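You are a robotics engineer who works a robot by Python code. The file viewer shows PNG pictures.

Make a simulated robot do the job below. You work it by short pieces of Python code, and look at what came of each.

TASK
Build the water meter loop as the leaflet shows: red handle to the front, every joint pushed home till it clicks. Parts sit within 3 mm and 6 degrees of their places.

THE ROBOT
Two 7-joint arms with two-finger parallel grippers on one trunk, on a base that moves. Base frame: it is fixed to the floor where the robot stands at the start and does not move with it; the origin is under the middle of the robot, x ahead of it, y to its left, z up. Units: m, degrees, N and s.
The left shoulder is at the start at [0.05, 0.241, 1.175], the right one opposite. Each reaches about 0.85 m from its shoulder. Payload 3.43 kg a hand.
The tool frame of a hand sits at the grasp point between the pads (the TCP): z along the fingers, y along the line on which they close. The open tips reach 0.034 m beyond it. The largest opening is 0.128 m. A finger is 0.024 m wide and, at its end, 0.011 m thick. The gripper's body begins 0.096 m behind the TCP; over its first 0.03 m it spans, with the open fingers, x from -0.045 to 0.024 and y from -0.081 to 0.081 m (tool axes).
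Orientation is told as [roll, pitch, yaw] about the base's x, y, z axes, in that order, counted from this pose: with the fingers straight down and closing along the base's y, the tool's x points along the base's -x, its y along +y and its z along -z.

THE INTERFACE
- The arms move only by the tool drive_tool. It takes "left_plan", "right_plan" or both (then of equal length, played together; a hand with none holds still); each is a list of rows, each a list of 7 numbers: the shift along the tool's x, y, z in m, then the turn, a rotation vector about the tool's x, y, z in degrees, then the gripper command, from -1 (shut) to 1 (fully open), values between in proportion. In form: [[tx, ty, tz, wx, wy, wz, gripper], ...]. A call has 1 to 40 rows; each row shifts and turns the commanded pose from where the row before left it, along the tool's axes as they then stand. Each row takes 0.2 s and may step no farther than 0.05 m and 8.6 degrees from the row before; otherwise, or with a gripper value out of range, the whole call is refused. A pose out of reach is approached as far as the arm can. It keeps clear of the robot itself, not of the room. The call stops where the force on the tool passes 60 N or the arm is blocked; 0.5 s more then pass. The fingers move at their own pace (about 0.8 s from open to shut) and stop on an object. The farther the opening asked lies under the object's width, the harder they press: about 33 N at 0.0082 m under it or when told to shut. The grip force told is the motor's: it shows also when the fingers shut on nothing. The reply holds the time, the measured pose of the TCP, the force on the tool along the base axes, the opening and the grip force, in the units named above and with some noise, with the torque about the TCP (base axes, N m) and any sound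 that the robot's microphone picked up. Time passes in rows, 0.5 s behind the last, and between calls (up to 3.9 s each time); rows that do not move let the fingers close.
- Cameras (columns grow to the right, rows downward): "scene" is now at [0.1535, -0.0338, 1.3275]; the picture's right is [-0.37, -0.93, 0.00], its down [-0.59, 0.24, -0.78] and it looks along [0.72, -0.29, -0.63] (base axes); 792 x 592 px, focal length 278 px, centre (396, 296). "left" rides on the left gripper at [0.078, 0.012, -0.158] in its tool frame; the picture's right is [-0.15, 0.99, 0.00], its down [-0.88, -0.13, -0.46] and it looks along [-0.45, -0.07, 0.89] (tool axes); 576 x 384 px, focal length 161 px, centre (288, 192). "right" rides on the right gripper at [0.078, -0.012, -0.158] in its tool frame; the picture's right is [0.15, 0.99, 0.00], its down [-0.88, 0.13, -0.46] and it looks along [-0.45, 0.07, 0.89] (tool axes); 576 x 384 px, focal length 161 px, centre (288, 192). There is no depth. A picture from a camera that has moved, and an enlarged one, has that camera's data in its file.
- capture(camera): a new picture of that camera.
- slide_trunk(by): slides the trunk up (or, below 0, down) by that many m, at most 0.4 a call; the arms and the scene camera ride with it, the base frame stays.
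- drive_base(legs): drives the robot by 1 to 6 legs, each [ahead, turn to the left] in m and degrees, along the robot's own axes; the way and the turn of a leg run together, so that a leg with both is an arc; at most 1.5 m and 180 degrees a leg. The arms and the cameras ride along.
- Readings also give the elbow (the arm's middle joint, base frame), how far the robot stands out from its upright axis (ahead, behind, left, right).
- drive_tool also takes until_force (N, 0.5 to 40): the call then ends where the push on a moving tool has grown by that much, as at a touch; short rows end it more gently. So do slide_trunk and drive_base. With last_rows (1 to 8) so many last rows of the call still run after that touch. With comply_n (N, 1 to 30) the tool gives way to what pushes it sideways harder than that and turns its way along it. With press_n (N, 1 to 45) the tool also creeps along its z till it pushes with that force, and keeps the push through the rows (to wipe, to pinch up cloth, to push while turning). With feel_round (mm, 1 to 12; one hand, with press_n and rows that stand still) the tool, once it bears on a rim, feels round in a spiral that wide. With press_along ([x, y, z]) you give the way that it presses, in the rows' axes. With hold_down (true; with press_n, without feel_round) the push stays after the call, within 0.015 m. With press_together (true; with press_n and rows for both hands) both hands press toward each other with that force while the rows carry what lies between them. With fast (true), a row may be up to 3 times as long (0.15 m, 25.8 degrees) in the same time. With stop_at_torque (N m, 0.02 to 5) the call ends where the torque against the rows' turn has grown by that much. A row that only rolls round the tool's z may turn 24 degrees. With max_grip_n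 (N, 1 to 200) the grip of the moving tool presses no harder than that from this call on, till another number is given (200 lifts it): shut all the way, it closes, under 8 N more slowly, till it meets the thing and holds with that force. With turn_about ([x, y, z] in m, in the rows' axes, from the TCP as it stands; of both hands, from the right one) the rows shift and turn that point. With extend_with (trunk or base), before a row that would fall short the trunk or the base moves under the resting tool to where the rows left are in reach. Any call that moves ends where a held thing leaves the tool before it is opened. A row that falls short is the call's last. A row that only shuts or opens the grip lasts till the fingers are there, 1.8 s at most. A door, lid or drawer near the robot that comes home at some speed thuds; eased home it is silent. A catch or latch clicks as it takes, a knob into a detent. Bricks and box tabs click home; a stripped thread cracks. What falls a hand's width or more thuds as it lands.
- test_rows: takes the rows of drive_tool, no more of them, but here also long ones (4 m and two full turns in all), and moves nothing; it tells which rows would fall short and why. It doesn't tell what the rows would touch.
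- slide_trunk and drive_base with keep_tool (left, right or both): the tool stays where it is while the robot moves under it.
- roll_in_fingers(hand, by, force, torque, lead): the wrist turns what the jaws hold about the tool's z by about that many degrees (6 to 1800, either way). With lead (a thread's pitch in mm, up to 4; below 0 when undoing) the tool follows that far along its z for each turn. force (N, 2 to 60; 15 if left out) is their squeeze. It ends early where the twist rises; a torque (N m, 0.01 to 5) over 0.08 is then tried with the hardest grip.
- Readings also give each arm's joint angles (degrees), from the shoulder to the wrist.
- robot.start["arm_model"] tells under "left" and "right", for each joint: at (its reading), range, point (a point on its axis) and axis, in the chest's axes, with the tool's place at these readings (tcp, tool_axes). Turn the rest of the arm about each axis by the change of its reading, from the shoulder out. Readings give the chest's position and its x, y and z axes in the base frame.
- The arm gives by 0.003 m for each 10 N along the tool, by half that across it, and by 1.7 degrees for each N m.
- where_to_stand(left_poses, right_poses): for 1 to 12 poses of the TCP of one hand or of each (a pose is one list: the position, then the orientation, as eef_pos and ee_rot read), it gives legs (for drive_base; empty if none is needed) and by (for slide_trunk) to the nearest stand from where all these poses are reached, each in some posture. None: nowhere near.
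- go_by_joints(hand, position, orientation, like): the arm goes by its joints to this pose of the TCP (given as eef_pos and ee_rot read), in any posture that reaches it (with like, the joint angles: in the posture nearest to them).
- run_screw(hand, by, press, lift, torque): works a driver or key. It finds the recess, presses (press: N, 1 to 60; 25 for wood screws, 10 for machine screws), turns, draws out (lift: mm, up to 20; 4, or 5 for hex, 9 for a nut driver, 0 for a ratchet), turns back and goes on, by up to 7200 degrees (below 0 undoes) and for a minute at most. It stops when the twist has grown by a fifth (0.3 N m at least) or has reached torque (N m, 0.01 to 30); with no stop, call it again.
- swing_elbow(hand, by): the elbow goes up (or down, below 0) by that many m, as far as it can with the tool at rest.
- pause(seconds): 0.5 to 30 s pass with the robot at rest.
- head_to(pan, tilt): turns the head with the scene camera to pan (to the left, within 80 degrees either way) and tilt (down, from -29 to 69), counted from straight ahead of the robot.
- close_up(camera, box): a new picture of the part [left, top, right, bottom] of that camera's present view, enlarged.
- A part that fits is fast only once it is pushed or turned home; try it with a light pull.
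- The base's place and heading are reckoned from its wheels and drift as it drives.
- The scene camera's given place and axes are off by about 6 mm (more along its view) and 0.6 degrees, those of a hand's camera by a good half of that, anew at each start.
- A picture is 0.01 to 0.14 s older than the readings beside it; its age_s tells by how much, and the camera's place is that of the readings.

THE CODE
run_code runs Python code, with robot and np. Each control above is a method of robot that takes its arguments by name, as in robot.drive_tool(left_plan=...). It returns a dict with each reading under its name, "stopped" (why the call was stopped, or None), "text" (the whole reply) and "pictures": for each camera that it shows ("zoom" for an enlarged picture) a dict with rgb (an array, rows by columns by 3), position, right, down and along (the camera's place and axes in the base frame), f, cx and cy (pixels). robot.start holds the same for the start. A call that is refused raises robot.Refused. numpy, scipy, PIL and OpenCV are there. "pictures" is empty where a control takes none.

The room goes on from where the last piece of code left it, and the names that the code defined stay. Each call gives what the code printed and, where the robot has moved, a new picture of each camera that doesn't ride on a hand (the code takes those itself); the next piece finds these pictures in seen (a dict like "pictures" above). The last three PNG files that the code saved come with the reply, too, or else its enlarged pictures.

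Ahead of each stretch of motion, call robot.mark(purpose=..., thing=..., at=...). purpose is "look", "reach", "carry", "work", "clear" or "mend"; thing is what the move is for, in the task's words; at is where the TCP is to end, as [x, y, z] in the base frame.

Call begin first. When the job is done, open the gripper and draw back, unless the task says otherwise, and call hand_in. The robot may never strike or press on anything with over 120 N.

Request:
begin()

```text
The code runs in /workdir/runs/start0.
t: 0.0
left_eef_pos: [0.3696, -0.0407, 1.1381]
left_ee_rot: [0.0, 0.0, 0.0]
left_force: [-0.3, -0.4, 0.5]
left_ft_torque: [0.01, 0.02, 0.02]
left_grip_width: 0.128
left_gripper_force: 0.0
left_joint angles: [113.0, 4.9, -79.6, 86.7, 112.8, -102.8, 86.6]
left_elbow: [0.3329, 0.2474, 1.3]
right_eef_pos: [0.271, -0.3471, 1.1351]
right_ee_rot: [-0.1, 0.1, -0.2]
right_force: [-0.3, 0.7, 0.4]
right_ft_torque: [0.0, -0.04, 0.04]
right_grip_width: 0.1279
right_gripper_force: 0.0
right_joint angles: [2.8, 105.6, 33.0, 125.6, -54.9, 107.6, -134.4]
right_elbow: [0.0626, -0.5373, 1.2709]
trunk travel left (down, up): [-0.346, 0.055]
robot x, y, heading: [-0.0009, -0.001, -0.0]
stands out: [0.415, 0.28, 0.305, 0.607]
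chest position: [-0.001, 0.0004, 1.1758]
chest axes: [[1.0, 0.0, 0.0], [0.0, 1.0, 0.0], [0.0, 0.0, 1.0]]
head pan, tilt: [-22.0, 39.2]
at 0 s; pictures: scene
```

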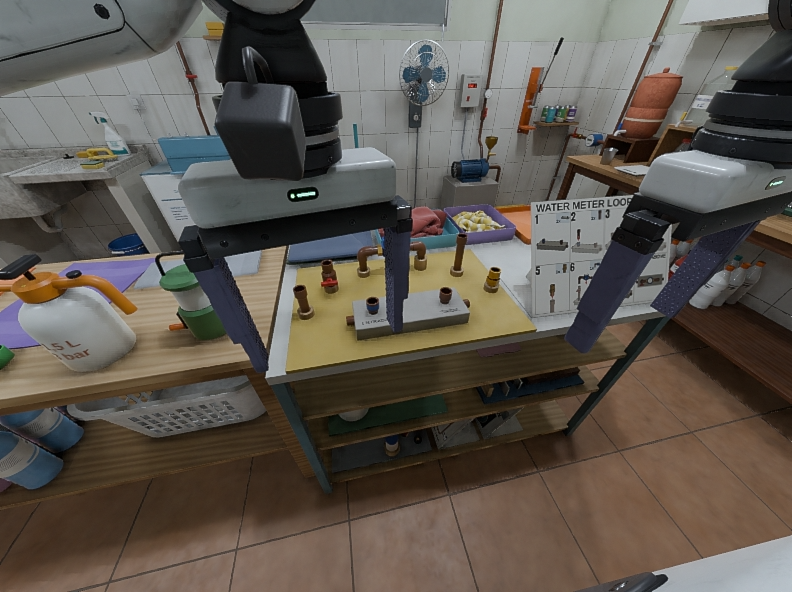

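```python
from PIL import Image
import json
def save(p,name):
    Image.fromarray(np.asarray(p['rgb']).astype('uint8')).save(name)
print(robot.start.keys())
print(robot.start['arm_model'])
r=robot.close_up(camera='scene',box=[520,190,690,320]); print(r['text']); save(r['pictures']['zoom'],'a.png')
r=robot.close_up(camera='scene',box=[280,210,540,380]); save(r['pictures']['zoom'],'b.png')
print({k:v for k,v in r['pictures']['zoom'].items() if k!='rgb'})
```

```text
dict_keys(['stopped', 'text', 't', 'left_eef_pos', 'left_ee_rot', 'left_force', 'left_ft_torque', 'left_grip_width', 'left_gripper_force', 'left_joint angles', 'left_elbow', 'right_eef_pos', 'right_ee_rot', 'right_force', 'right_ft_torque', 'right_grip_width', 'right_gripper_force', 'right_joint angles', 'right_elbow', 'trunk travel left (down, up)', 'robot x, y, heading', 'stands out', 'chest position', 'chest axes', 'head pan, tilt', 'pictures', 'arm_model'])
{'left': {'at': [112.99, 4.87, -79.56, 86.71, 112.75, -102.79, 86.55], 'range': [[-66.0, 170.0], [-23.0, 147.0], [-147.0, 147.0], [2.0, 144.0], [-164.0, 164.0], [-115.0, 115.0], [-172.0, 172.0]], 'point': [[0.05, 0.1767, 0.0], [0.05, 0.2411, 0.0], [0.1353, 0.2491, 0.0362], [0.3345, 0.2479, 0.1246], [0.3584, 0.1573, 0.1534], [0.3704, -0.0413, 0.1986], [0.3704, -0.0413, 0.1436]], 'axis': [[0.0, -1.0, 0.0], [-0.3906, 0.0, 0.9206], [-0.9172, -0.085, -0.3892], [0.3983, -0.1805, -0.8993], [-0.0587, 0.9734, -0.2214], [-0.9982, -0.0602, 0.0001], [0.0001, 0.0, 1.0]], 'slides': [False, False, False, False, False, False, False], 'tcp': [0.3704, -0.0413, -0.0374], 'tool_axes': [[-1.0, 0.0, 0.0001], [0.0, 1.0, 0.0], [-0.0001, 0.0, -1.0]]}, 'right': {'at': [2.83, 105.64, 33.02, 125.56, -54.89, 107.64, -134.45], 'range': [[-66.0, 170.0], [-23.0, 147.0], [-147.0, 147.0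], [2.0, 144.0], [-164.0, 164.0], [-115.0, 115.0], [-172.0, 172.0]], 'point': [[0.05, -0.1768, 0.0], [0.05, -0.2412, 0.0], [0.0488, -0.3307, 0.025], [0.0621, -0.5367, 0.0948], [0.1354, -0.4855, 0.1349], [0.2717, -0.3468, 0.1968], [0.2717, -0.3468, 0.1418]], 'axis': [[0.0, -1.0, 0.0], [-0.9988, 0.0, -0.0494], [-0.0133, -0.963, 0.2693], [-0.5842, 0.2261, 0.7795], [0.6679, 0.6796, 0.3035], [-0.7132, 0.7009, 0.0001], [0.0002, 0.0004, -1.0]], 'slides': [False, False, False, False, False, False, False], 'tcp': [0.2717, -0.3467, -0.0392], 'tool_axes': [[-1.0, 0.001, -0.0002], [0.001, 1.0, 0.0004], [0.0002, 0.0004, -1.0]]}}
4.55 times; it has an f, cx and cy of its own
{'position': array([ 0.1535, -0.0338,  1.3275]), 'right': array([-0.3746, -0.9272,  0.    ]), 'down': array([-0.5858,  0.2367, -0.7751]), 'along': array([ 0.7186, -0.2904, -0.6319]), 'f': 848.5, 'cx': 353.4, 'cy': 299.0, 'age_s': 0.032}
at 0 s; pictures: a.png, b.png
```

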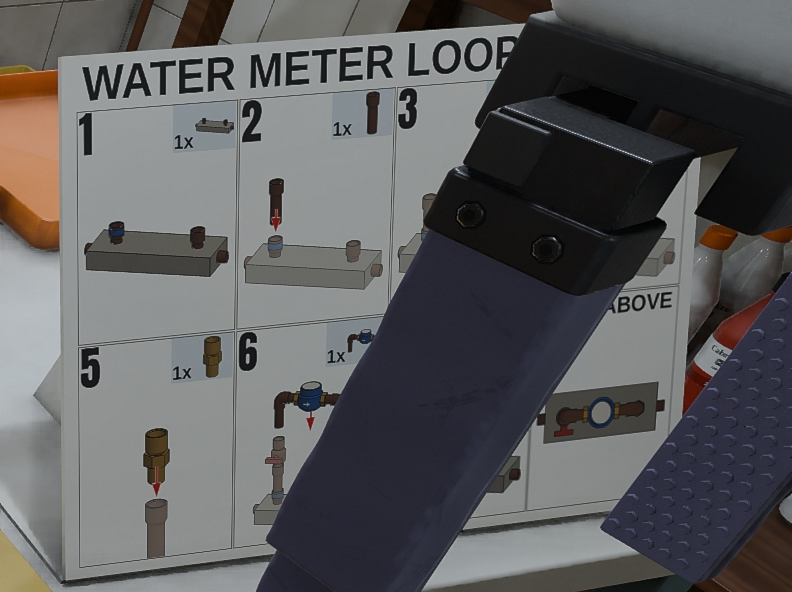

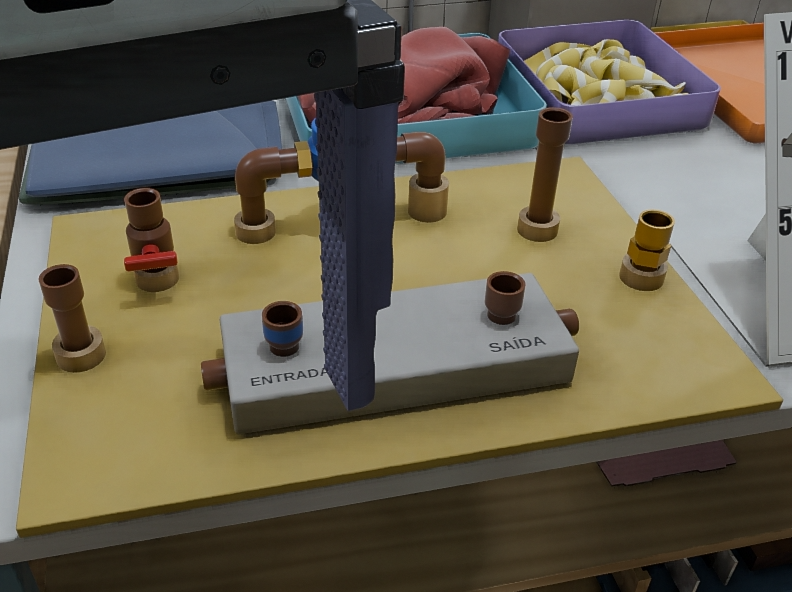

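```python
for c in ['left','right']:
    r=robot.capture(camera=c); save(r['pictures'][c],c+'.png'); print({k:v for k,v in r['pictures'][c].items() if k!='rgb'})
```

```text
{'position': array([ 0.2925, -0.0294,  1.2945]), 'right': array([ 1.466e-01,  9.892e-01, -8.000e-04]), 'down': array([ 0.8811, -0.1302,  0.4547]), 'along': array([ 0.4497, -0.0674, -0.8906]), 'f': 161.3, 'cx': 288.0, 'cy': 192.0, 'age_s': 0.048}
{'position': array([ 0.1951, -0.3584,  1.2945]), 'right': array([-0.1455,  0.9894,  0.001 ]), 'down': array([0.8803, 0.1289, 0.4567]), 'along': array([ 0.4517,  0.0673, -0.8896]), 'f': 161.3, 'cx': 288.0, 'cy': 192.0, 'age_s': 0.048}
at 0 s; pictures: left.png, right.png
```

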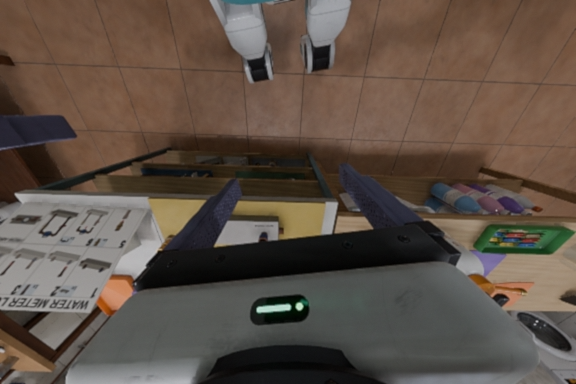

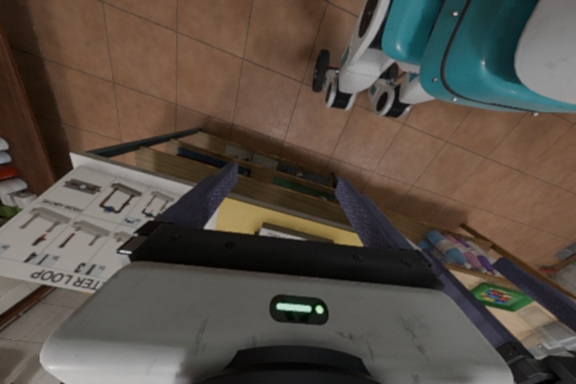

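```python
r=robot.close_up(camera='left',box=[0,190,160,320]); p=r['pictures']['zoom']; print(r['text'],p['rgb'].shape)
Image.fromarray(p['rgb'][::-1,::-1]).resize((1100,894)).save('a.png')
r=robot.close_up(camera='right',box=[0,150,190,300]); p=r['pictures']['zoom']; print(r['text'],p['rgb'].shape)
Image.fromarray(p['rgb'][::-1,::-1]).resize((1100,870)).save('b.png')
r=robot.close_up(camera='left',box=[0,198,110,262]); p=r['pictures']['zoom']; print(r['text'],p['rgb'].shape)
Image.fromarray(p['rgb'][::-1,::-1]).resize((1152,670)).save('c.png')
```

```text
2.95 times; it has an f, cx and cy of its own (384, 576, 3)
2.56 times; it has an f, cx and cy of its own (384, 576, 3)
5.24 times; it has an f, cx and cy of its own (384, 576, 3)
at 0 s; pictures: a.png, b.png, c.png
```

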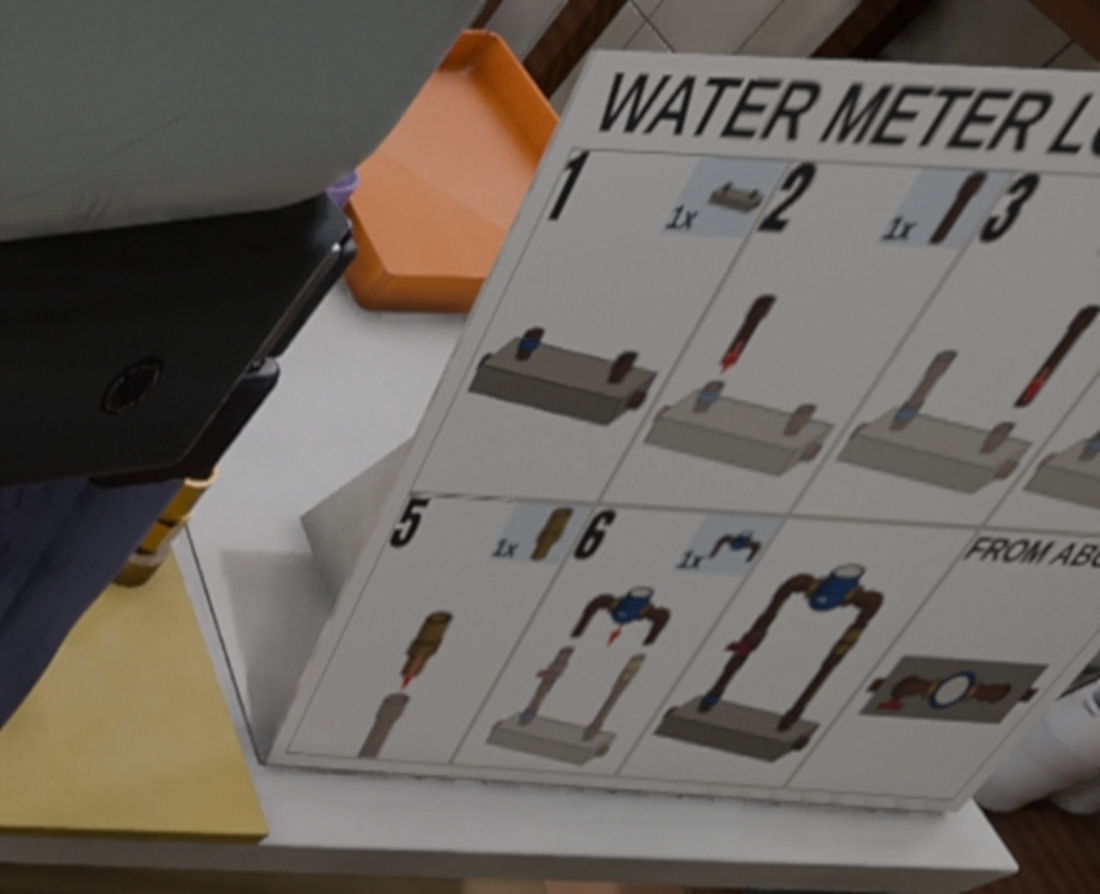

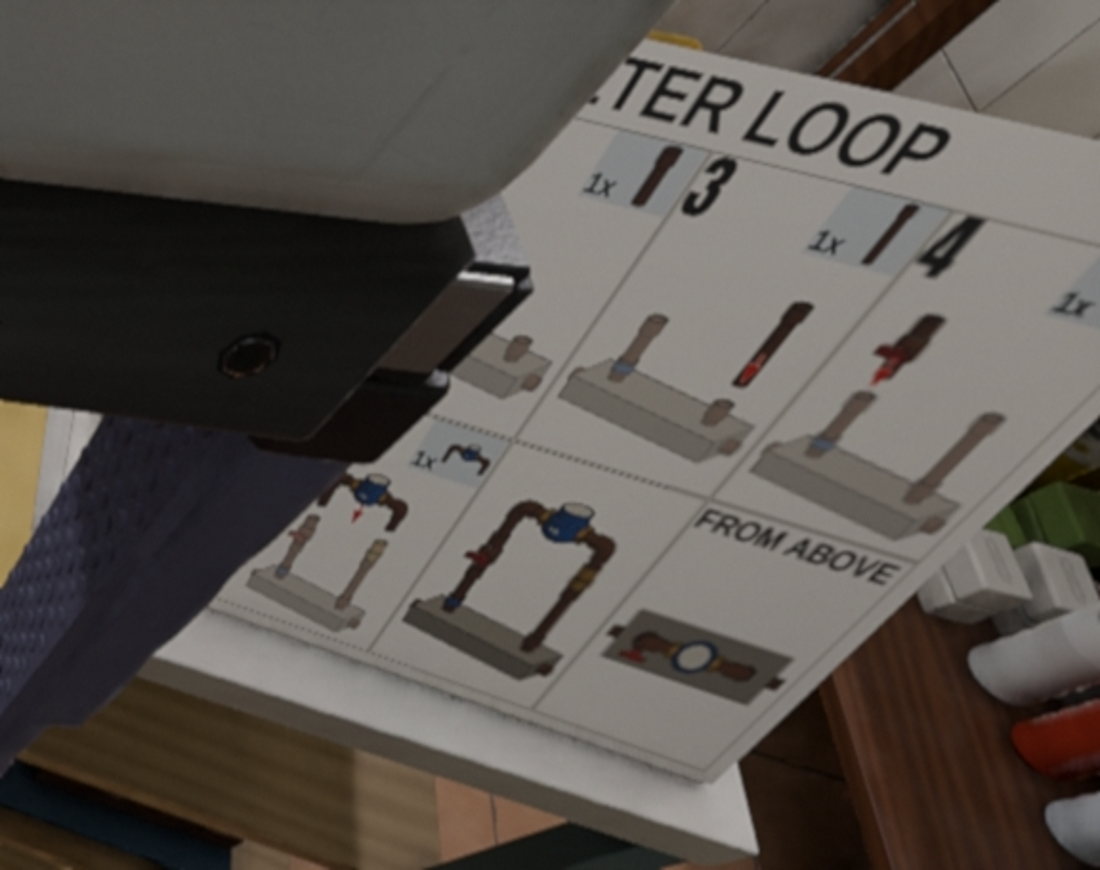

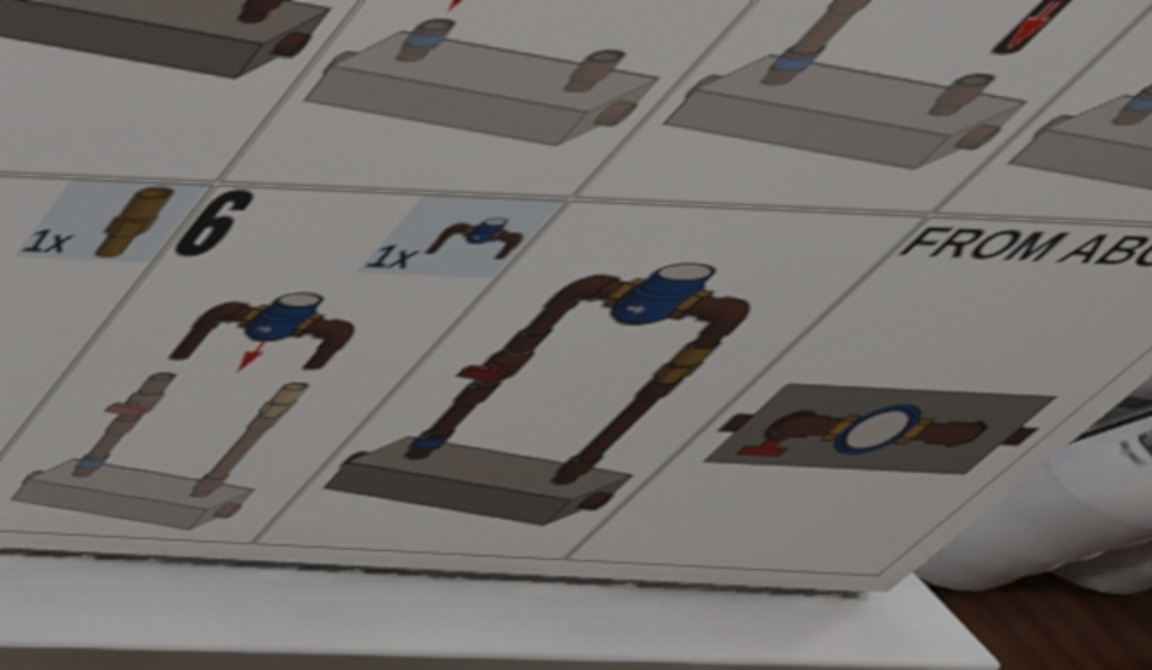

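```python
from PIL import ImageDraw
from scipy.spatial.transform import Rotation as Rot
np.set_printoptions(precision=4,suppress=True)
def ray(p,u,v):
    d=np.array(p['along'])+np.array(p['right'])*(u-p['cx'])/p['f']+np.array(p['down'])*(v-p['cy'])/p['f']
    return np.array(p['position'],float),d/np.linalg.norm(d)
def onz(p,u,v,z):
    o,d=ray(p,u,v); return o+d*(z-o[2])/d[2]
def proj(p,X):
    d=np.asarray(X,float)-p['position']; z=d@p['along']
    return np.stack([p['cx']+p['f']*(d@p['right'])/z,p['cy']+p['f']*(d@p['down'])/z],-1)
def tri(obs):
    A=np.zeros((3,3));b=np.zeros(3);R=[]
    for p,u,v in obs:
        o,d=ray(p,u,v);M=np.eye(3)-np.outer(d,d);A+=M;b+=M@o;R.append((M,o))
    X=np.linalg.solve(A,b); return X,[round(float(np.linalg.norm(M@(X-o))),4) for M,o in R]
def zoom(cam,box,name=None):
    r=robot.close_up(camera=cam,box=[int(b) for b in box]); p=r['pictures']['zoom']
    if name: save(p,name)
    return p
S1=zoom('scene',[280,245,412,344],'a.png')
S2=zoom('scene',[410,235,542,334],'b.png')
L1=zoom('left',[210,185,342,273],'c.png')
```

```text
at 0 s; pictures: a.png, b.png, c.png
```

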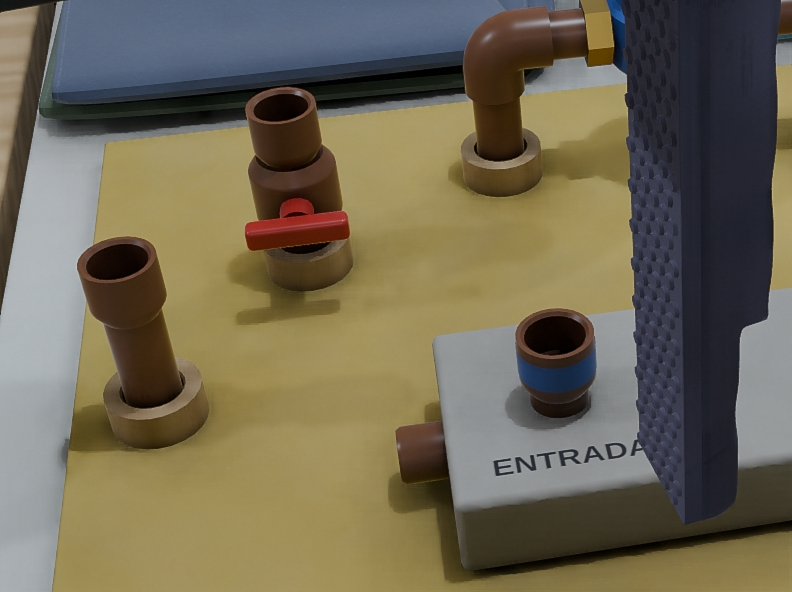

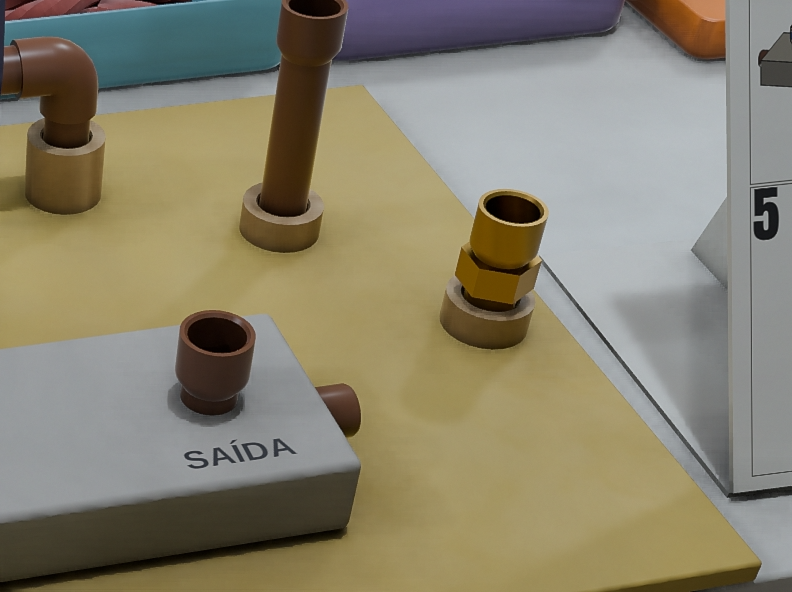

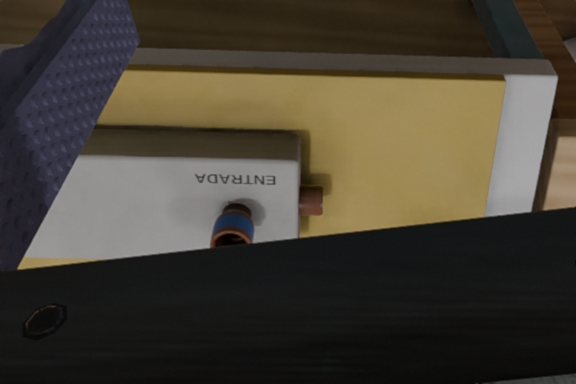

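```python
S3=zoom('scene',[260,320,392,419],'a.png')
R1=zoom('right',[200,175,332,263],'b.png')
L2=zoom('left',[110,175,206,239],'c.png')
```

```text
at 0 s; pictures: a.png, b.png, c.png
```

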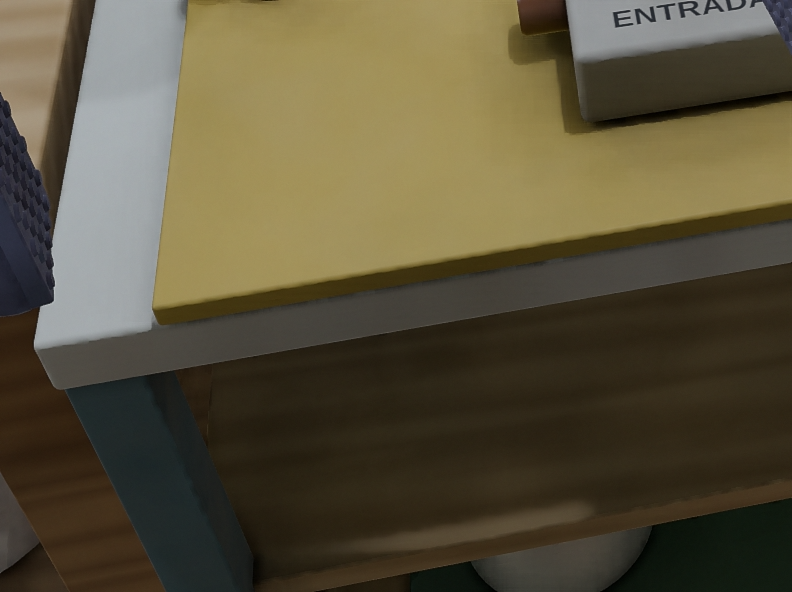

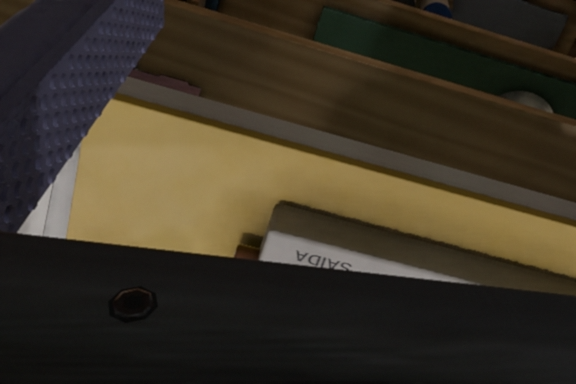

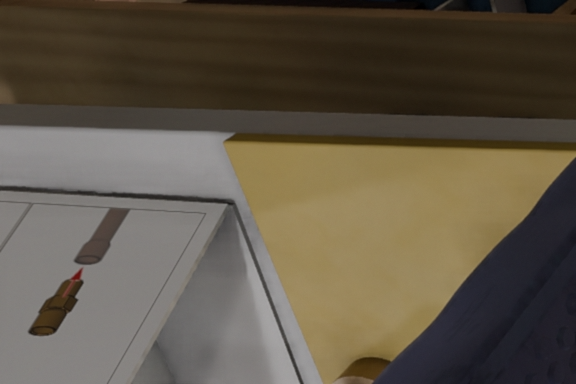

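```python
print('mat FL',tri([(S3,154,311),(L1,503,80)]))
print('table FL',tri([(S3,35,347),(L1,556,76)]))
print('mat FR',tri([(S2,761,565),(L2,224,141)]))
print('block FR top',tri([(S2,360,467),(R1,268,231)]))
print('block FL top',tri([(S1,455,511),(L1,299,162)]))
print('inlet',tri([(S1,555,333),(L1,232,241)]))
```

```text
mat FL (array([0.6378, 0.0651, 0.7505]), [0.0018, 0.0018])
table FL (array([0.6464, 0.1142, 0.7407]), [0.0024, 0.0024])
mat FR (array([ 0.5132, -0.6072,  0.7576]), [0.0011, 0.0011])
block FR top (array([ 0.5603, -0.3952,  0.8599]), [0.0041, 0.0041])
block FL top (array([ 0.6806, -0.1276,  0.779 ]), [0.0023, 0.0023])
inlet (array([ 0.7034, -0.186 ,  0.847 ]), [0.003, 0.003])
at 0 s; pictures: none, as the robot has not moved
```

```python
zm=0.755
def hgt(p,u,v,xy):
    o,d=ray(p,u,v); t=((np.array(xy[:2])-o[:2])@d[:2])/(d[:2]@d[:2]); return o+t*d
for n,p,a in [('blockFLbot',S1,(465,570)),('blockFRbot',S2,(347,528)),('matBL',S1,(105,143)),('matBR',S2,(364,86)),('matFL',S3,(154,311)),('matFR',S2,(761,565))]:
    print(n,onz(p,*a,zm))
b=onz(S1,465,570,zm);print('blocktop',hgt(S1,455,511,b))
for n,p,base,top,w in [('short',S1,(160,413),(118,260),80),('valve',S1,(310,262),(281,105),70),('long',S2,(280,230),(314,3),68),('brass',S2,(484,322),(513,208),70),('meterL',S1,(502,174),(495,40),50),('meterR',S2,(65,192),(68,65),50)]:
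    B=onz(p,*base,zm);T=hgt(p,*top,B);print(n,B,T,'dia',w/p['f']*((T-p['position'])@p['along']))
for n,p,base,top,w in [('in',S1,(560,400),(555,333),78),('out',S2,(210,398),(217,332),77)]:
    B=onz(p,*base,zm+0.04);T=hgt(p,*top,B);print(n,B,T,'dia',w/p['f']*((T-p['position'])@p['along']))
```

```text
blockFLbot [ 0.6668 -0.1283  0.755 ]
blockFRbot [ 0.6102 -0.4432  0.755 ]
matBL [ 1.0879 -0.0184  0.755 ]
matBR [ 0.9701 -0.6934  0.755 ]
matFL [0.6336 0.0625 0.755 ]
matFR [ 0.5155 -0.6113  0.755 ]
blocktop [ 0.667  -0.1273  0.7937]
short [ 0.8257 -0.0147  0.755 ] [ 0.8257 -0.0148  0.8523] dia 0.037358890169842944
valve [ 0.921  -0.1107  0.755 ] [ 0.921  -0.1107  0.8586] dia 0.03656872736945575
long [ 0.842  -0.5481  0.755 ] [ 0.8432 -0.5465  0.905 ] dia 0.037212116820592736
brass [ 0.7207 -0.6061  0.755 ] [ 0.7213 -0.6054  0.8315] dia 0.03729846982761143
meterL [ 0.9638 -0.2359  0.755 ] [ 0.9631 -0.2386  0.8469] dia 0.02836643599583448
meterR [ 0.9282 -0.4459  0.755 ] [ 0.9296 -0.4431  0.8439] dia 0.029485010097547355
in [ 0.7171 -0.1927  0.795 ] [ 0.7171 -0.1925  0.8365] dia 0.0356561115238967
out [ 0.6809 -0.4027  0.795 ] [ 0.6816 -0.4017  0.8362] dia 0.03683562953181367
at 0 s; pictures: none, as the robot has not moved
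```

```python
yaw=-9.8
Lp=[[0.8257,-0.0148,0.85,0,0,yaw],[0.921,-0.1107,0.86,0,0,yaw],[0.7171,-0.1925,0.90,0,0,yaw],[0.7171,-0.1925,1.02,0,0,yaw]]
Rp=[[0.8432,-0.5465,0.90,0,0,yaw],[0.7213,-0.6054,0.83,0,0,yaw],[0.6816,-0.4017,0.95,0,0,yaw],[0.6816,-0.4017,1.05,0,0,yaw],[0.946,-0.341,0.85,0,0,yaw+90],[0.70,-0.297,1.1,0,0,yaw+90]]
r=robot.where_to_stand(left_poses=Lp,right_poses=Rp);print(r)
B1=zoom('right',[290,0,576,190],'a.png')
B2=zoom('left',[190,0,380,126],'b.png')
```

```text
{'stopped': None, 'text': 'legs: None\nby: None', 'legs': None, 'by': None, 'pictures': {}}
at 0 s; pictures: scene, a.png, b.png
```

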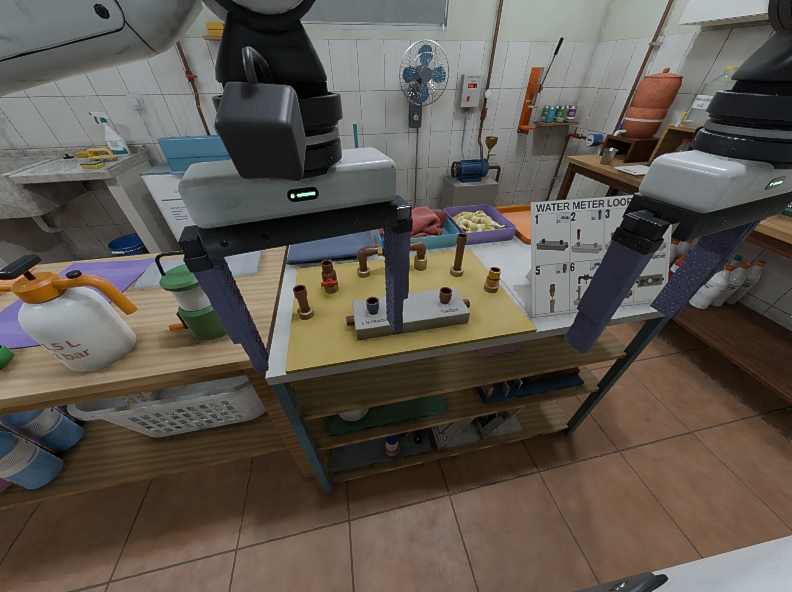

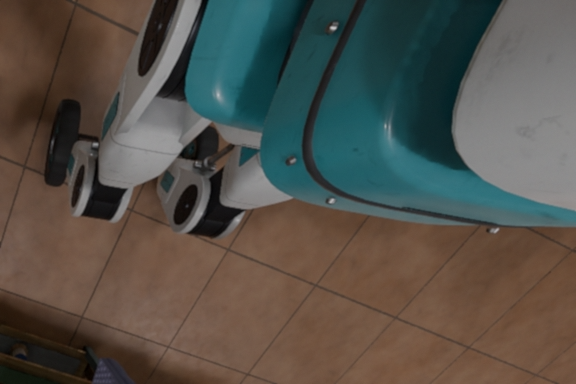

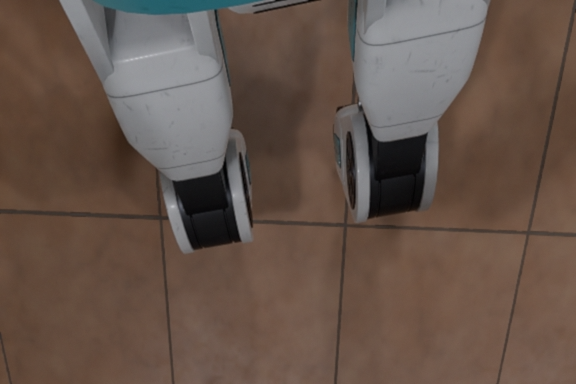

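```python
print('Rknee',tri([(B2,213,246),(B1,98,217)]),'Lknee',tri([(B2,395,214),(B1,208,236)]))
print(robot.where_to_stand(left_poses=Lp))
print(robot.where_to_stand(right_poses=Rp[:4]))
print(robot.where_to_stand(right_poses=Rp[4:]))
print(robot.where_to_stand(left_poses=Lp,right_poses=Rp[:4]))
AM=robot.start['arm_model']
def fk(side,q):
    m=AM[side];T=np.eye(4);pts=[]
    for i in range(7):
        a=np.array(m['axis'][i]);a=a/np.linalg.norm(a);p=np.array(m['point'][i])
        pts.append(T[:3,:3]@p+T[:3,3])
        R=Rot.from_rotvec(a*np.radians(q[i]-m['at'][i])).as_matrix()
        Ti=np.eye(4);Ti[:3,:3]=R;Ti[:3,3]=p-R@p;T=T@Ti
    return T[:3,:3]@np.array(m['tcp'])+T[:3,3],T[:3,:3]@np.array(m['tool_axes']).T,np.array(pts)
for s in ['left','right']:
    q=np.array(AM[s]['at']);q[3]=2
    p,R,pts=fk(s,q);print(np.linalg.norm(pts[5]-pts[1]))
    q[3]=30
    p,R,pts=fk(s,q);print(np.linalg.norm(pts[5]-pts[1]))
```

```text
Rknee (array([ 0.1611, -0.1305,  0.4612]), [0.006, 0.006]) Lknee (array([0.1635, 0.1241, 0.4773]), [0.007, 0.007])
{'stopped': None, 'text': 'legs: [[0.0, -18.4], [0.2372, 0.0], [0.0, -41.6]]\nby: 0.0', 'legs': [[0.0, -18.4], [0.2372, 0.0], [0.0, -41.6]], 'by': 0.0, 'pictures': {}}
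{'stopped': None, 'text': 'legs: [[0.0, -45.0], [0.3182, 0.0], [0.0, 75.0]]\nby: 0.0', 'legs': [[0.0, -45.0], [0.3182, 0.0], [0.0, 75.0]], 'by': 0.0, 'pictures': {}}
{'stopped': None, 'text': 'legs: [[0.3, 0.0], [0.0, 30.0]]\nby: -0.1', 'legs': [[0.3, 0.0], [0.0, 30.0]], 'by': -0.1, 'pictures': {}}
{'stopped': None, 'text': 'legs: None\nby: None', 'legs': None, 'by': None, 'pictures': {}}
0.6106308174462318
0.5995756734500225
0.6105265602299481
0.5995017089824941
at 0 s; pictures: scene
```

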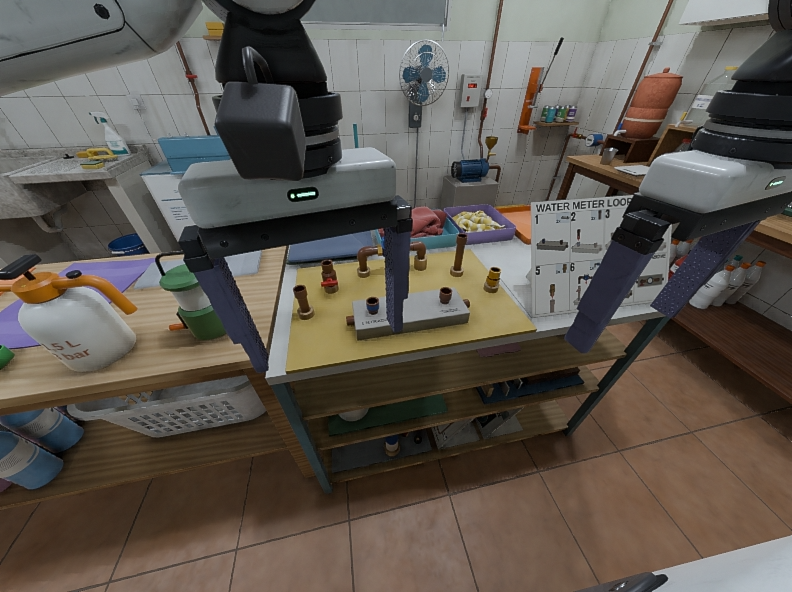

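```python
from scipy.optimize import least_squares
R0=np.diag([-1.,1,-1])
def Rof(rpy): return Rot.from_euler('xyz',rpy,degrees=True).as_matrix()@R0
def ik(side,p,R,q0):
    rg=np.array(AM[side]['range'])
    def f(q):
        pp,RR,_=fk(side,q)
        return np.r_[(pp-p)*100,Rot.from_matrix(RR@R.T).as_rotvec()*30,(q-q0)*0.0005]
    s=least_squares(f,np.clip(q0,rg[:,0]+4,rg[:,1]-4),bounds=(rg[:,0]+3,rg[:,1]-3))
    return s.x,np.linalg.norm(s.fun[:6])
C=np.array([0.6995,-0.297]);eu=np.array([np.cos(np.radians(-9.9)),np.sin(np.radians(-9.9))]);ev=np.array([-eu[1],eu[0]])
Ls=[[0.8257,-0.0148,0.95,-10],[0.8257,-0.0148,0.85,-10],[0.7171,-0.1925,0.90,-10],[0.921,-0.1107,0.95,-10],[0.921,-0.1107,0.86,-10],[0.7171,-0.1925,1.02,-10]]
Rs=[[0.8432,-0.5465,1.0,-100],[0.8432,-0.5465,0.90,-100],[0.6816,-0.4017,0.95,-100],[0.7213,-0.6054,0.83,-100],[0.6816,-0.4017,1.05,-100],[0.946,-0.341,0.86,-100],[0.70,-0.297,1.11,-100]]
for u,v,h in [(-0.38,0.10,-2),(-0.38,0.05,-2),(-0.38,0.10,-6)]:
    b=C+u*eu+v*ev;print('stand',u,v,h,b)
    Rb=Rot.from_euler('z',h,degrees=True).as_matrix()
    for s,P in [('left',Ls),('right',Rs)]:
        q=np.array(AM[s]['at'])
        for x in P:
            p=Rb.T@(np.array(x[:3])-[b[0],b[1],1.1758]);q,e=ik(s,p,Rb.T@Rof([0,0,x[3]]),q)
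            pts=fk(s,q)[2]
            print(' ',s,x,q.round(0),round(e,2),round(np.linalg.norm(pts[5]-pts[1]),3))
S0=robot.start['pictures']['scene']
L0=robot.capture(camera='left')['pictures']['left']
print('leaflet top-left',tri([(S0,531,202),(L0,91,312)]),'bottom-left',tri([(S2,729,493),(L2,230,204)]))
```

```text
stand -0.38 0.1 -2 [ 0.3424 -0.1332]
  left [0.8257, -0.0148, 0.95, -10] [ 95.  33. -94.  95.  94. -88.  54.] 0.0 0.442
  left [0.8257, -0.0148, 0.85, -10] [  85.   31. -100.   92.   85.  -78.   54.] 0.0 0.451
  left [0.7171, -0.1925, 0.9, -10] [ 89.   6. -96.  96.  88. -84.  83.] 0.0 0.437
  left [0.921, -0.1107, 0.95, -10] [ 92.   5. -92.  53.  93. -90.  40.] 0.0 0.564
  left [0.921, -0.1107, 0.86, -10] [ 84.   4. -96.  50.  89. -81.  38.] 0.0 0.569
  left [0.7171, -0.1925, 1.02, -10] [101.   6. -87.  95. 102. -93.  81.] 0.0 0.442
  right [0.8432, -0.5465, 1.0, -100] [-46. 138.  27.  80. -52.  70. -69.] 0.0 0.494
  right [0.8432, -0.5465, 0.9, -100] [-58. 138.  26.  80. -55.  58. -68.] 0.0 0.492
  right [0.6816, -0.4017, 0.95, -100] [-30. 143.  18. 129. -62.  47. -31.] 0.0 0.299
  right [0.7213, -0.6054, 0.83, -100] [-47. 122.   6. 100. -70.  44. -65.] 0.0 0.423
  right [0.6816, -0.4017, 1.05, -100] [-16. 140.  23. 125. -48.  64. -39.] 0.0 0.318
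  right [0.946, -0.341, 0.86, -100] [-63. 144.  41.  91. -67.  49. -43.] 11.22 0.456
  right [0.7, -0.297, 1.11, -100] [-36. 144.  60. 114. -49.  81. -19.] 0.0 0.368
stand -0.38 0.05 -2 [ 0.3338 -0.1824]
  left [0.8257, -0.0148, 0.95, -10] [ 95.  39. -95.  96.  93. -88.  48.] 0.0 0.44
  left [0.8257, -0.0148, 0.85, -10] [ 85.  38. -99.  93.  85. -78.  48.] 0.0 0.448
  left [0.7171, -0.1925, 0.9, -10] [ 89.  15. -96. 103.  88. -84.  80.] 0.0 0.411
  left [0.921, -0.1107, 0.95, -10] [ 92.  12. -92.  57.  93. -90.  37.] 0.0 0.555
  left [0.921, -0.1107, 0.86, -10] [ 84.  11. -95.  55.  89. -81.  36.] 0.0 0.56
  left [0.7171, -0.1925, 1.02, -10] [102.  15. -88. 101. 102. -93.  79.] 0.0 0.417
  right [0.8432, -0.5465, 1.0, -100] [-47. 143.  28.  82. -49.  68. -64.] 0.0 0.487
  right [0.8432, -0.5465, 0.9, -100] [-58. 144.  26.  83. -53.  56. -62.] 0.0 0.485
  right [0.6816, -0.4017, 0.95, -100] [-40. 144.  33. 127. -66.  52. -19.] 0.0 0.307
  right [0.7213, -0.6054, 0.83, -100] [-52. 123.  16. 104. -77.  47. -53.] 0.0 0.405
  right [0.6816, -0.4017, 1.05, -100] [-27. 142.  38. 123. -51.  67. -28.] 0.0 0.326
  right [0.946, -0.341, 0.86, -100] [-63. 144.  44.  94. -69.  48. -38.] 13.91 0.444
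  right [0.7, -0.297, 1.11, -100] [-62. 144.  90. 112. -63.  95.  -5.] 1.64 0.376
stand -0.38 0.1 -6 [ 0.3424 -0.1332]
  left [0.8257, -0.0148, 0.95, -10] [ 95.  39. -94.  99.  93. -88.  57.] 0.0 0.425
  left [0.8257, -0.0148, 0.85, -10] [  85.   37. -100.   97.   85.  -78.   57.] 0.0 0.434
  left [0.7171, -0.1925, 0.9, -10] [ 89.  11. -96. 100.  88. -84.  86.] 0.0 0.422
  left [0.921, -0.1107, 0.95, -10] [ 92.  13. -92.  61.  93. -90.  44.] 0.0 0.547
  left [0.921, -0.1107, 0.86, -10] [ 84.  12. -95.  58.  89. -81.  43.] 0.0 0.552
  left [0.7171, -0.1925, 1.02, -10] [101.  11. -88.  99. 102. -93.  85.] 0.0 0.427
  right [0.8432, -0.5465, 1.0, -100] [-51. 144.  30.  75. -49.  70. -72.] 0.0 0.509
  right [0.8432, -0.5465, 0.9, -100] [-62. 144.  29.  76. -52.  59. -70.] 0.0 0.507
  right [0.6816, -0.4017, 0.95, -100] [-36. 144.  26. 125. -63.  50. -31.] 0.0 0.316
  right [0.7213, -0.6054, 0.83, -100] [-55. 125.  16.  97. -69.  47. -65.] 0.0 0.435
  right [0.6816, -0.4017, 1.05, -100] [-24. 141.  32. 121. -50.  66. -38.] 0.0 0.334
  right [0.946, -0.341, 0.86, -100] [-63. 144.  44.  93. -69.  48. -43.] 13.87 0.447
  right [0.7, -0.297, 1.11, -100] [-57. 144.  84. 110. -61.  94. -12.] 0.0 0.383
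leaflet top-left (array([ 0.7284, -0.6752,  1.0364]), [0.0013, 0.0013]) bottom-left (array([ 0.5595, -0.632 ,  0.7547]), [0.001, 0.001])
at 0 s; pictures: none, as the robot has not moved
```

```python
def sim(legs,x=0,y=0,h=0):
    for d,a in legs:
        a=np.radians(a);c=d*np.sinc(a/2/np.pi);x+=c*np.cos(h+a/2);y+=c*np.sin(h+a/2);h+=a
    return np.array([x,y,np.degrees(h)])
b=C-0.385*eu+0.09*ev;H=-4
s=least_squares(lambda z:sim([[z[0],z[1]],[z[0],H-z[1]]])[:2]-b,[0.2,-40]).x
legs=[[float(s[0]),float(s[1])],[float(s[0]),float(H-s[1])]];print(b,legs)
robot.mark(purpose='reach',thing='short pipe',at=[0.826,-0.015,0.855])
r=robot.drive_base(legs=legs);print(r['text'])
r=robot.head_to(pan=-16,tilt=52);print(r['text']);last=r
```

```text
[ 0.3357 -0.1421] [[0.18644302153181366, -43.89400132237134], [0.18644302153181366, 39.89400132237134]]
t: 8.2
left_eef_pos: [0.6402, -0.2734, 1.1386]
left_ee_rot: [0.0, 0.0, -14.7]
left_force: [0.3, -0.6, 0.1]
left_ft_torque: [-0.02, -0.01, -0.02]
left_grip_width: 0.128
left_gripper_force: 0.0
left_joint angles: [113.0, 4.8, -79.5, 86.7, 112.7, -102.8, 86.6]
left_elbow: [0.6783, 0.019, 1.3011]
right_eef_pos: [0.4664, -0.5439, 1.1377]
right_ee_rot: [0.0, 0.0, -14.6]
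right_force: [-1.4, -0.3, 0.9]
right_ft_torque: [-0.02, -0.03, 0.02]
right_grip_width: 0.1279
right_gripper_force: 0.1
right_joint angles: [2.9, 105.7, 33.0, 125.5, -54.9, 107.7, -134.5]
right_elbow: [0.2161, -0.6748, 1.2686]
trunk travel left (down, up): [-0.346, 0.055]
robot x, y, heading: [0.2909, -0.1365, -14.5]
stands out: [0.415, 0.28, 0.304, 0.607]
chest position: [0.2927, -0.1391, 1.1755]
chest axes: [[0.9674, -0.2534, 0.0], [0.2534, 0.9674, 0.0], [0.0, 0.0, 1.0]]
head pan, tilt: [-22.0, 39.2]
stops so far: 1
stopped in leg 2: the robot was blocked (the scanner: something stands in the base's way); the commanded pose is now the measured one
t: 9.3
left_eef_pos: [0.6402, -0.2733, 1.1386]
left_ee_rot: [0.0, 0.0, -14.7]
left_force: [-0.2, -0.6, -0.8]
left_ft_torque: [0.01, 0.0, 0.0]
left_grip_width: 0.128
left_gripper_force: 0.1
left_joint angles: [113.0, 4.8, -79.5, 86.7, 112.7, -102.8, 86.6]
left_elbow: [0.6783, 0.019, 1.3011]
right_eef_pos: [0.4664, -0.5439, 1.1377]
right_ee_rot: [0.0, 0.0, -14.6]
right_force: [0.3, 0.6, -0.2]
right_ft_torque: [-0.03, -0.02, 0.01]
right_grip_width: 0.1279
right_gripper_force: 0.0
right_joint angles: [2.9, 105.7, 33.0, 125.5, -54.9, 107.7, -134.5]
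right_elbow: [0.2161, -0.6748, 1.2686]
trunk travel left (down, up): [-0.346, 0.055]
robot x, y, heading: [0.2909, -0.1365, -14.5]
stands out: [0.415, 0.28, 0.304, 0.607]
chest position: [0.2927, -0.1391, 1.1755]
chest axes: [[0.9674, -0.2534, 0.0], [0.2534, 0.9674, 0.0], [0.0, 0.0, 1.0]]
head pan, tilt: [-16.0, 52.0]
stops so far: 1
at 9 s; pictures: scene
```

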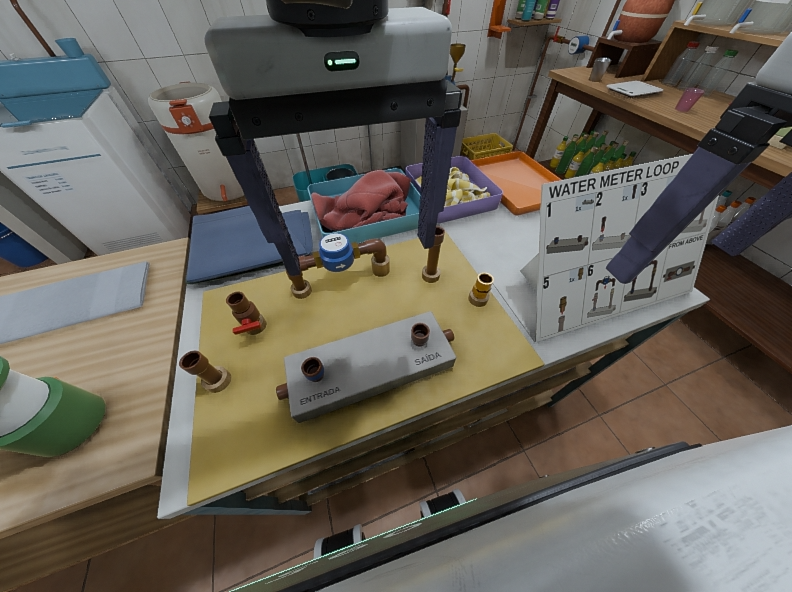

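```python
SC=seen['scene'];print({k:v for k,v in SC.items() if k!='rgb'})
T1=zoom('scene',[160,285,310,397],'a.png')
T2=zoom('scene',[275,215,407,314],'b.png')
T3=zoom('scene',[270,295,470,445],'c.png')
```

```text
{'position': array([ 0.4274, -0.1977,  1.3086]), 'right': array([-0.5096, -0.8604,  0.    ]), 'down': array([-0.6781,  0.4016, -0.6156]), 'along': array([ 0.5297, -0.3137, -0.7881]), 'f': 278.5, 'cx': 396.0, 'cy': 296.0, 'age_s': 0.039}
at 9 s; pictures: a.png, b.png, c.png
```

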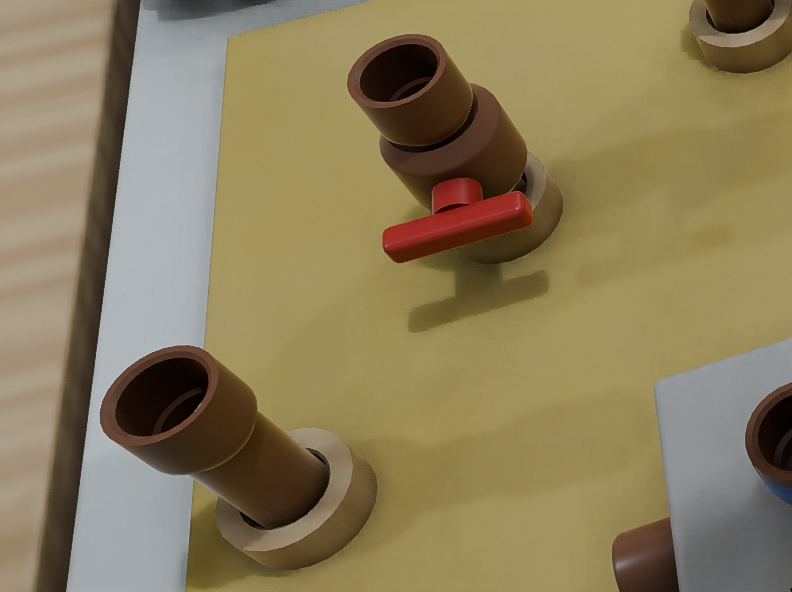

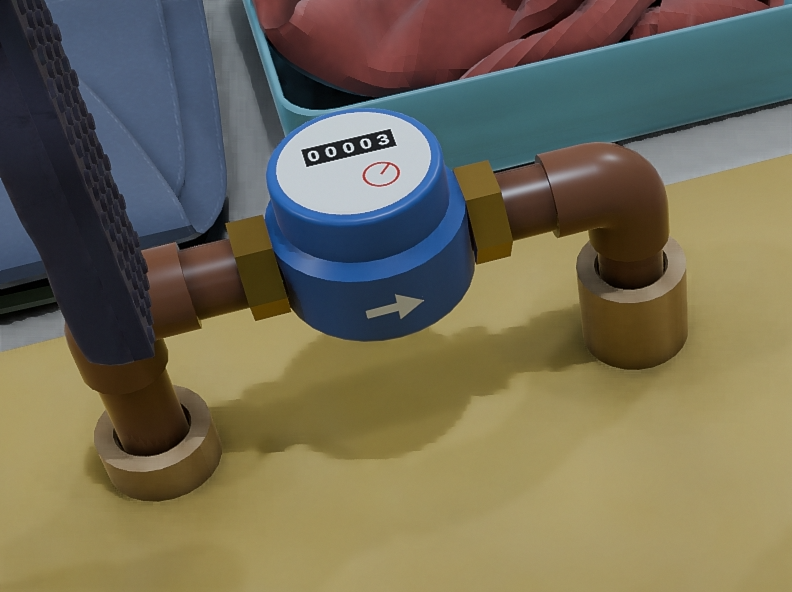

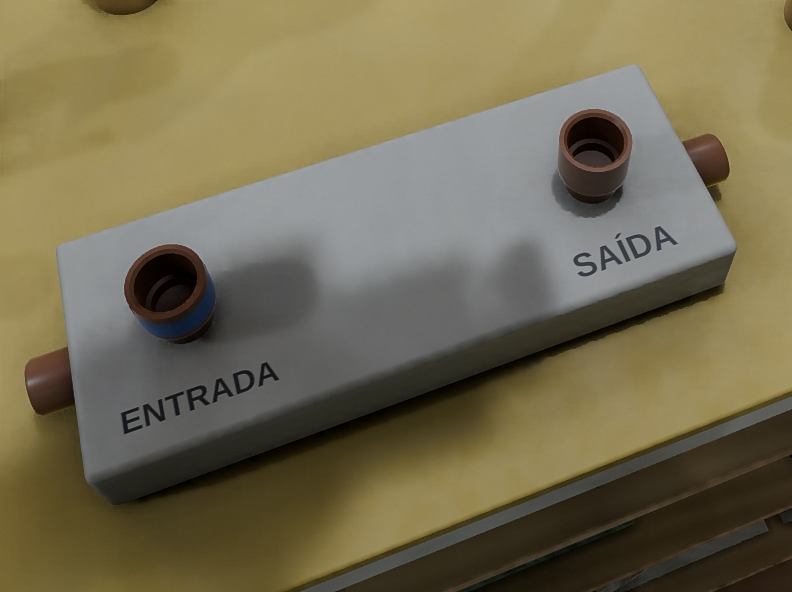

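```python
T4=zoom('scene',[530,240,710,345],'a.png')
T5=zoom('scene',[390,215,522,314],'b.png')
L0=robot.capture(camera='left')['pictures']['left'];Image.fromarray(L0['rgb']).resize((1152,768)).save('c.png')
```

```text
at 9 s; pictures: a.png, b.png, c.png
```

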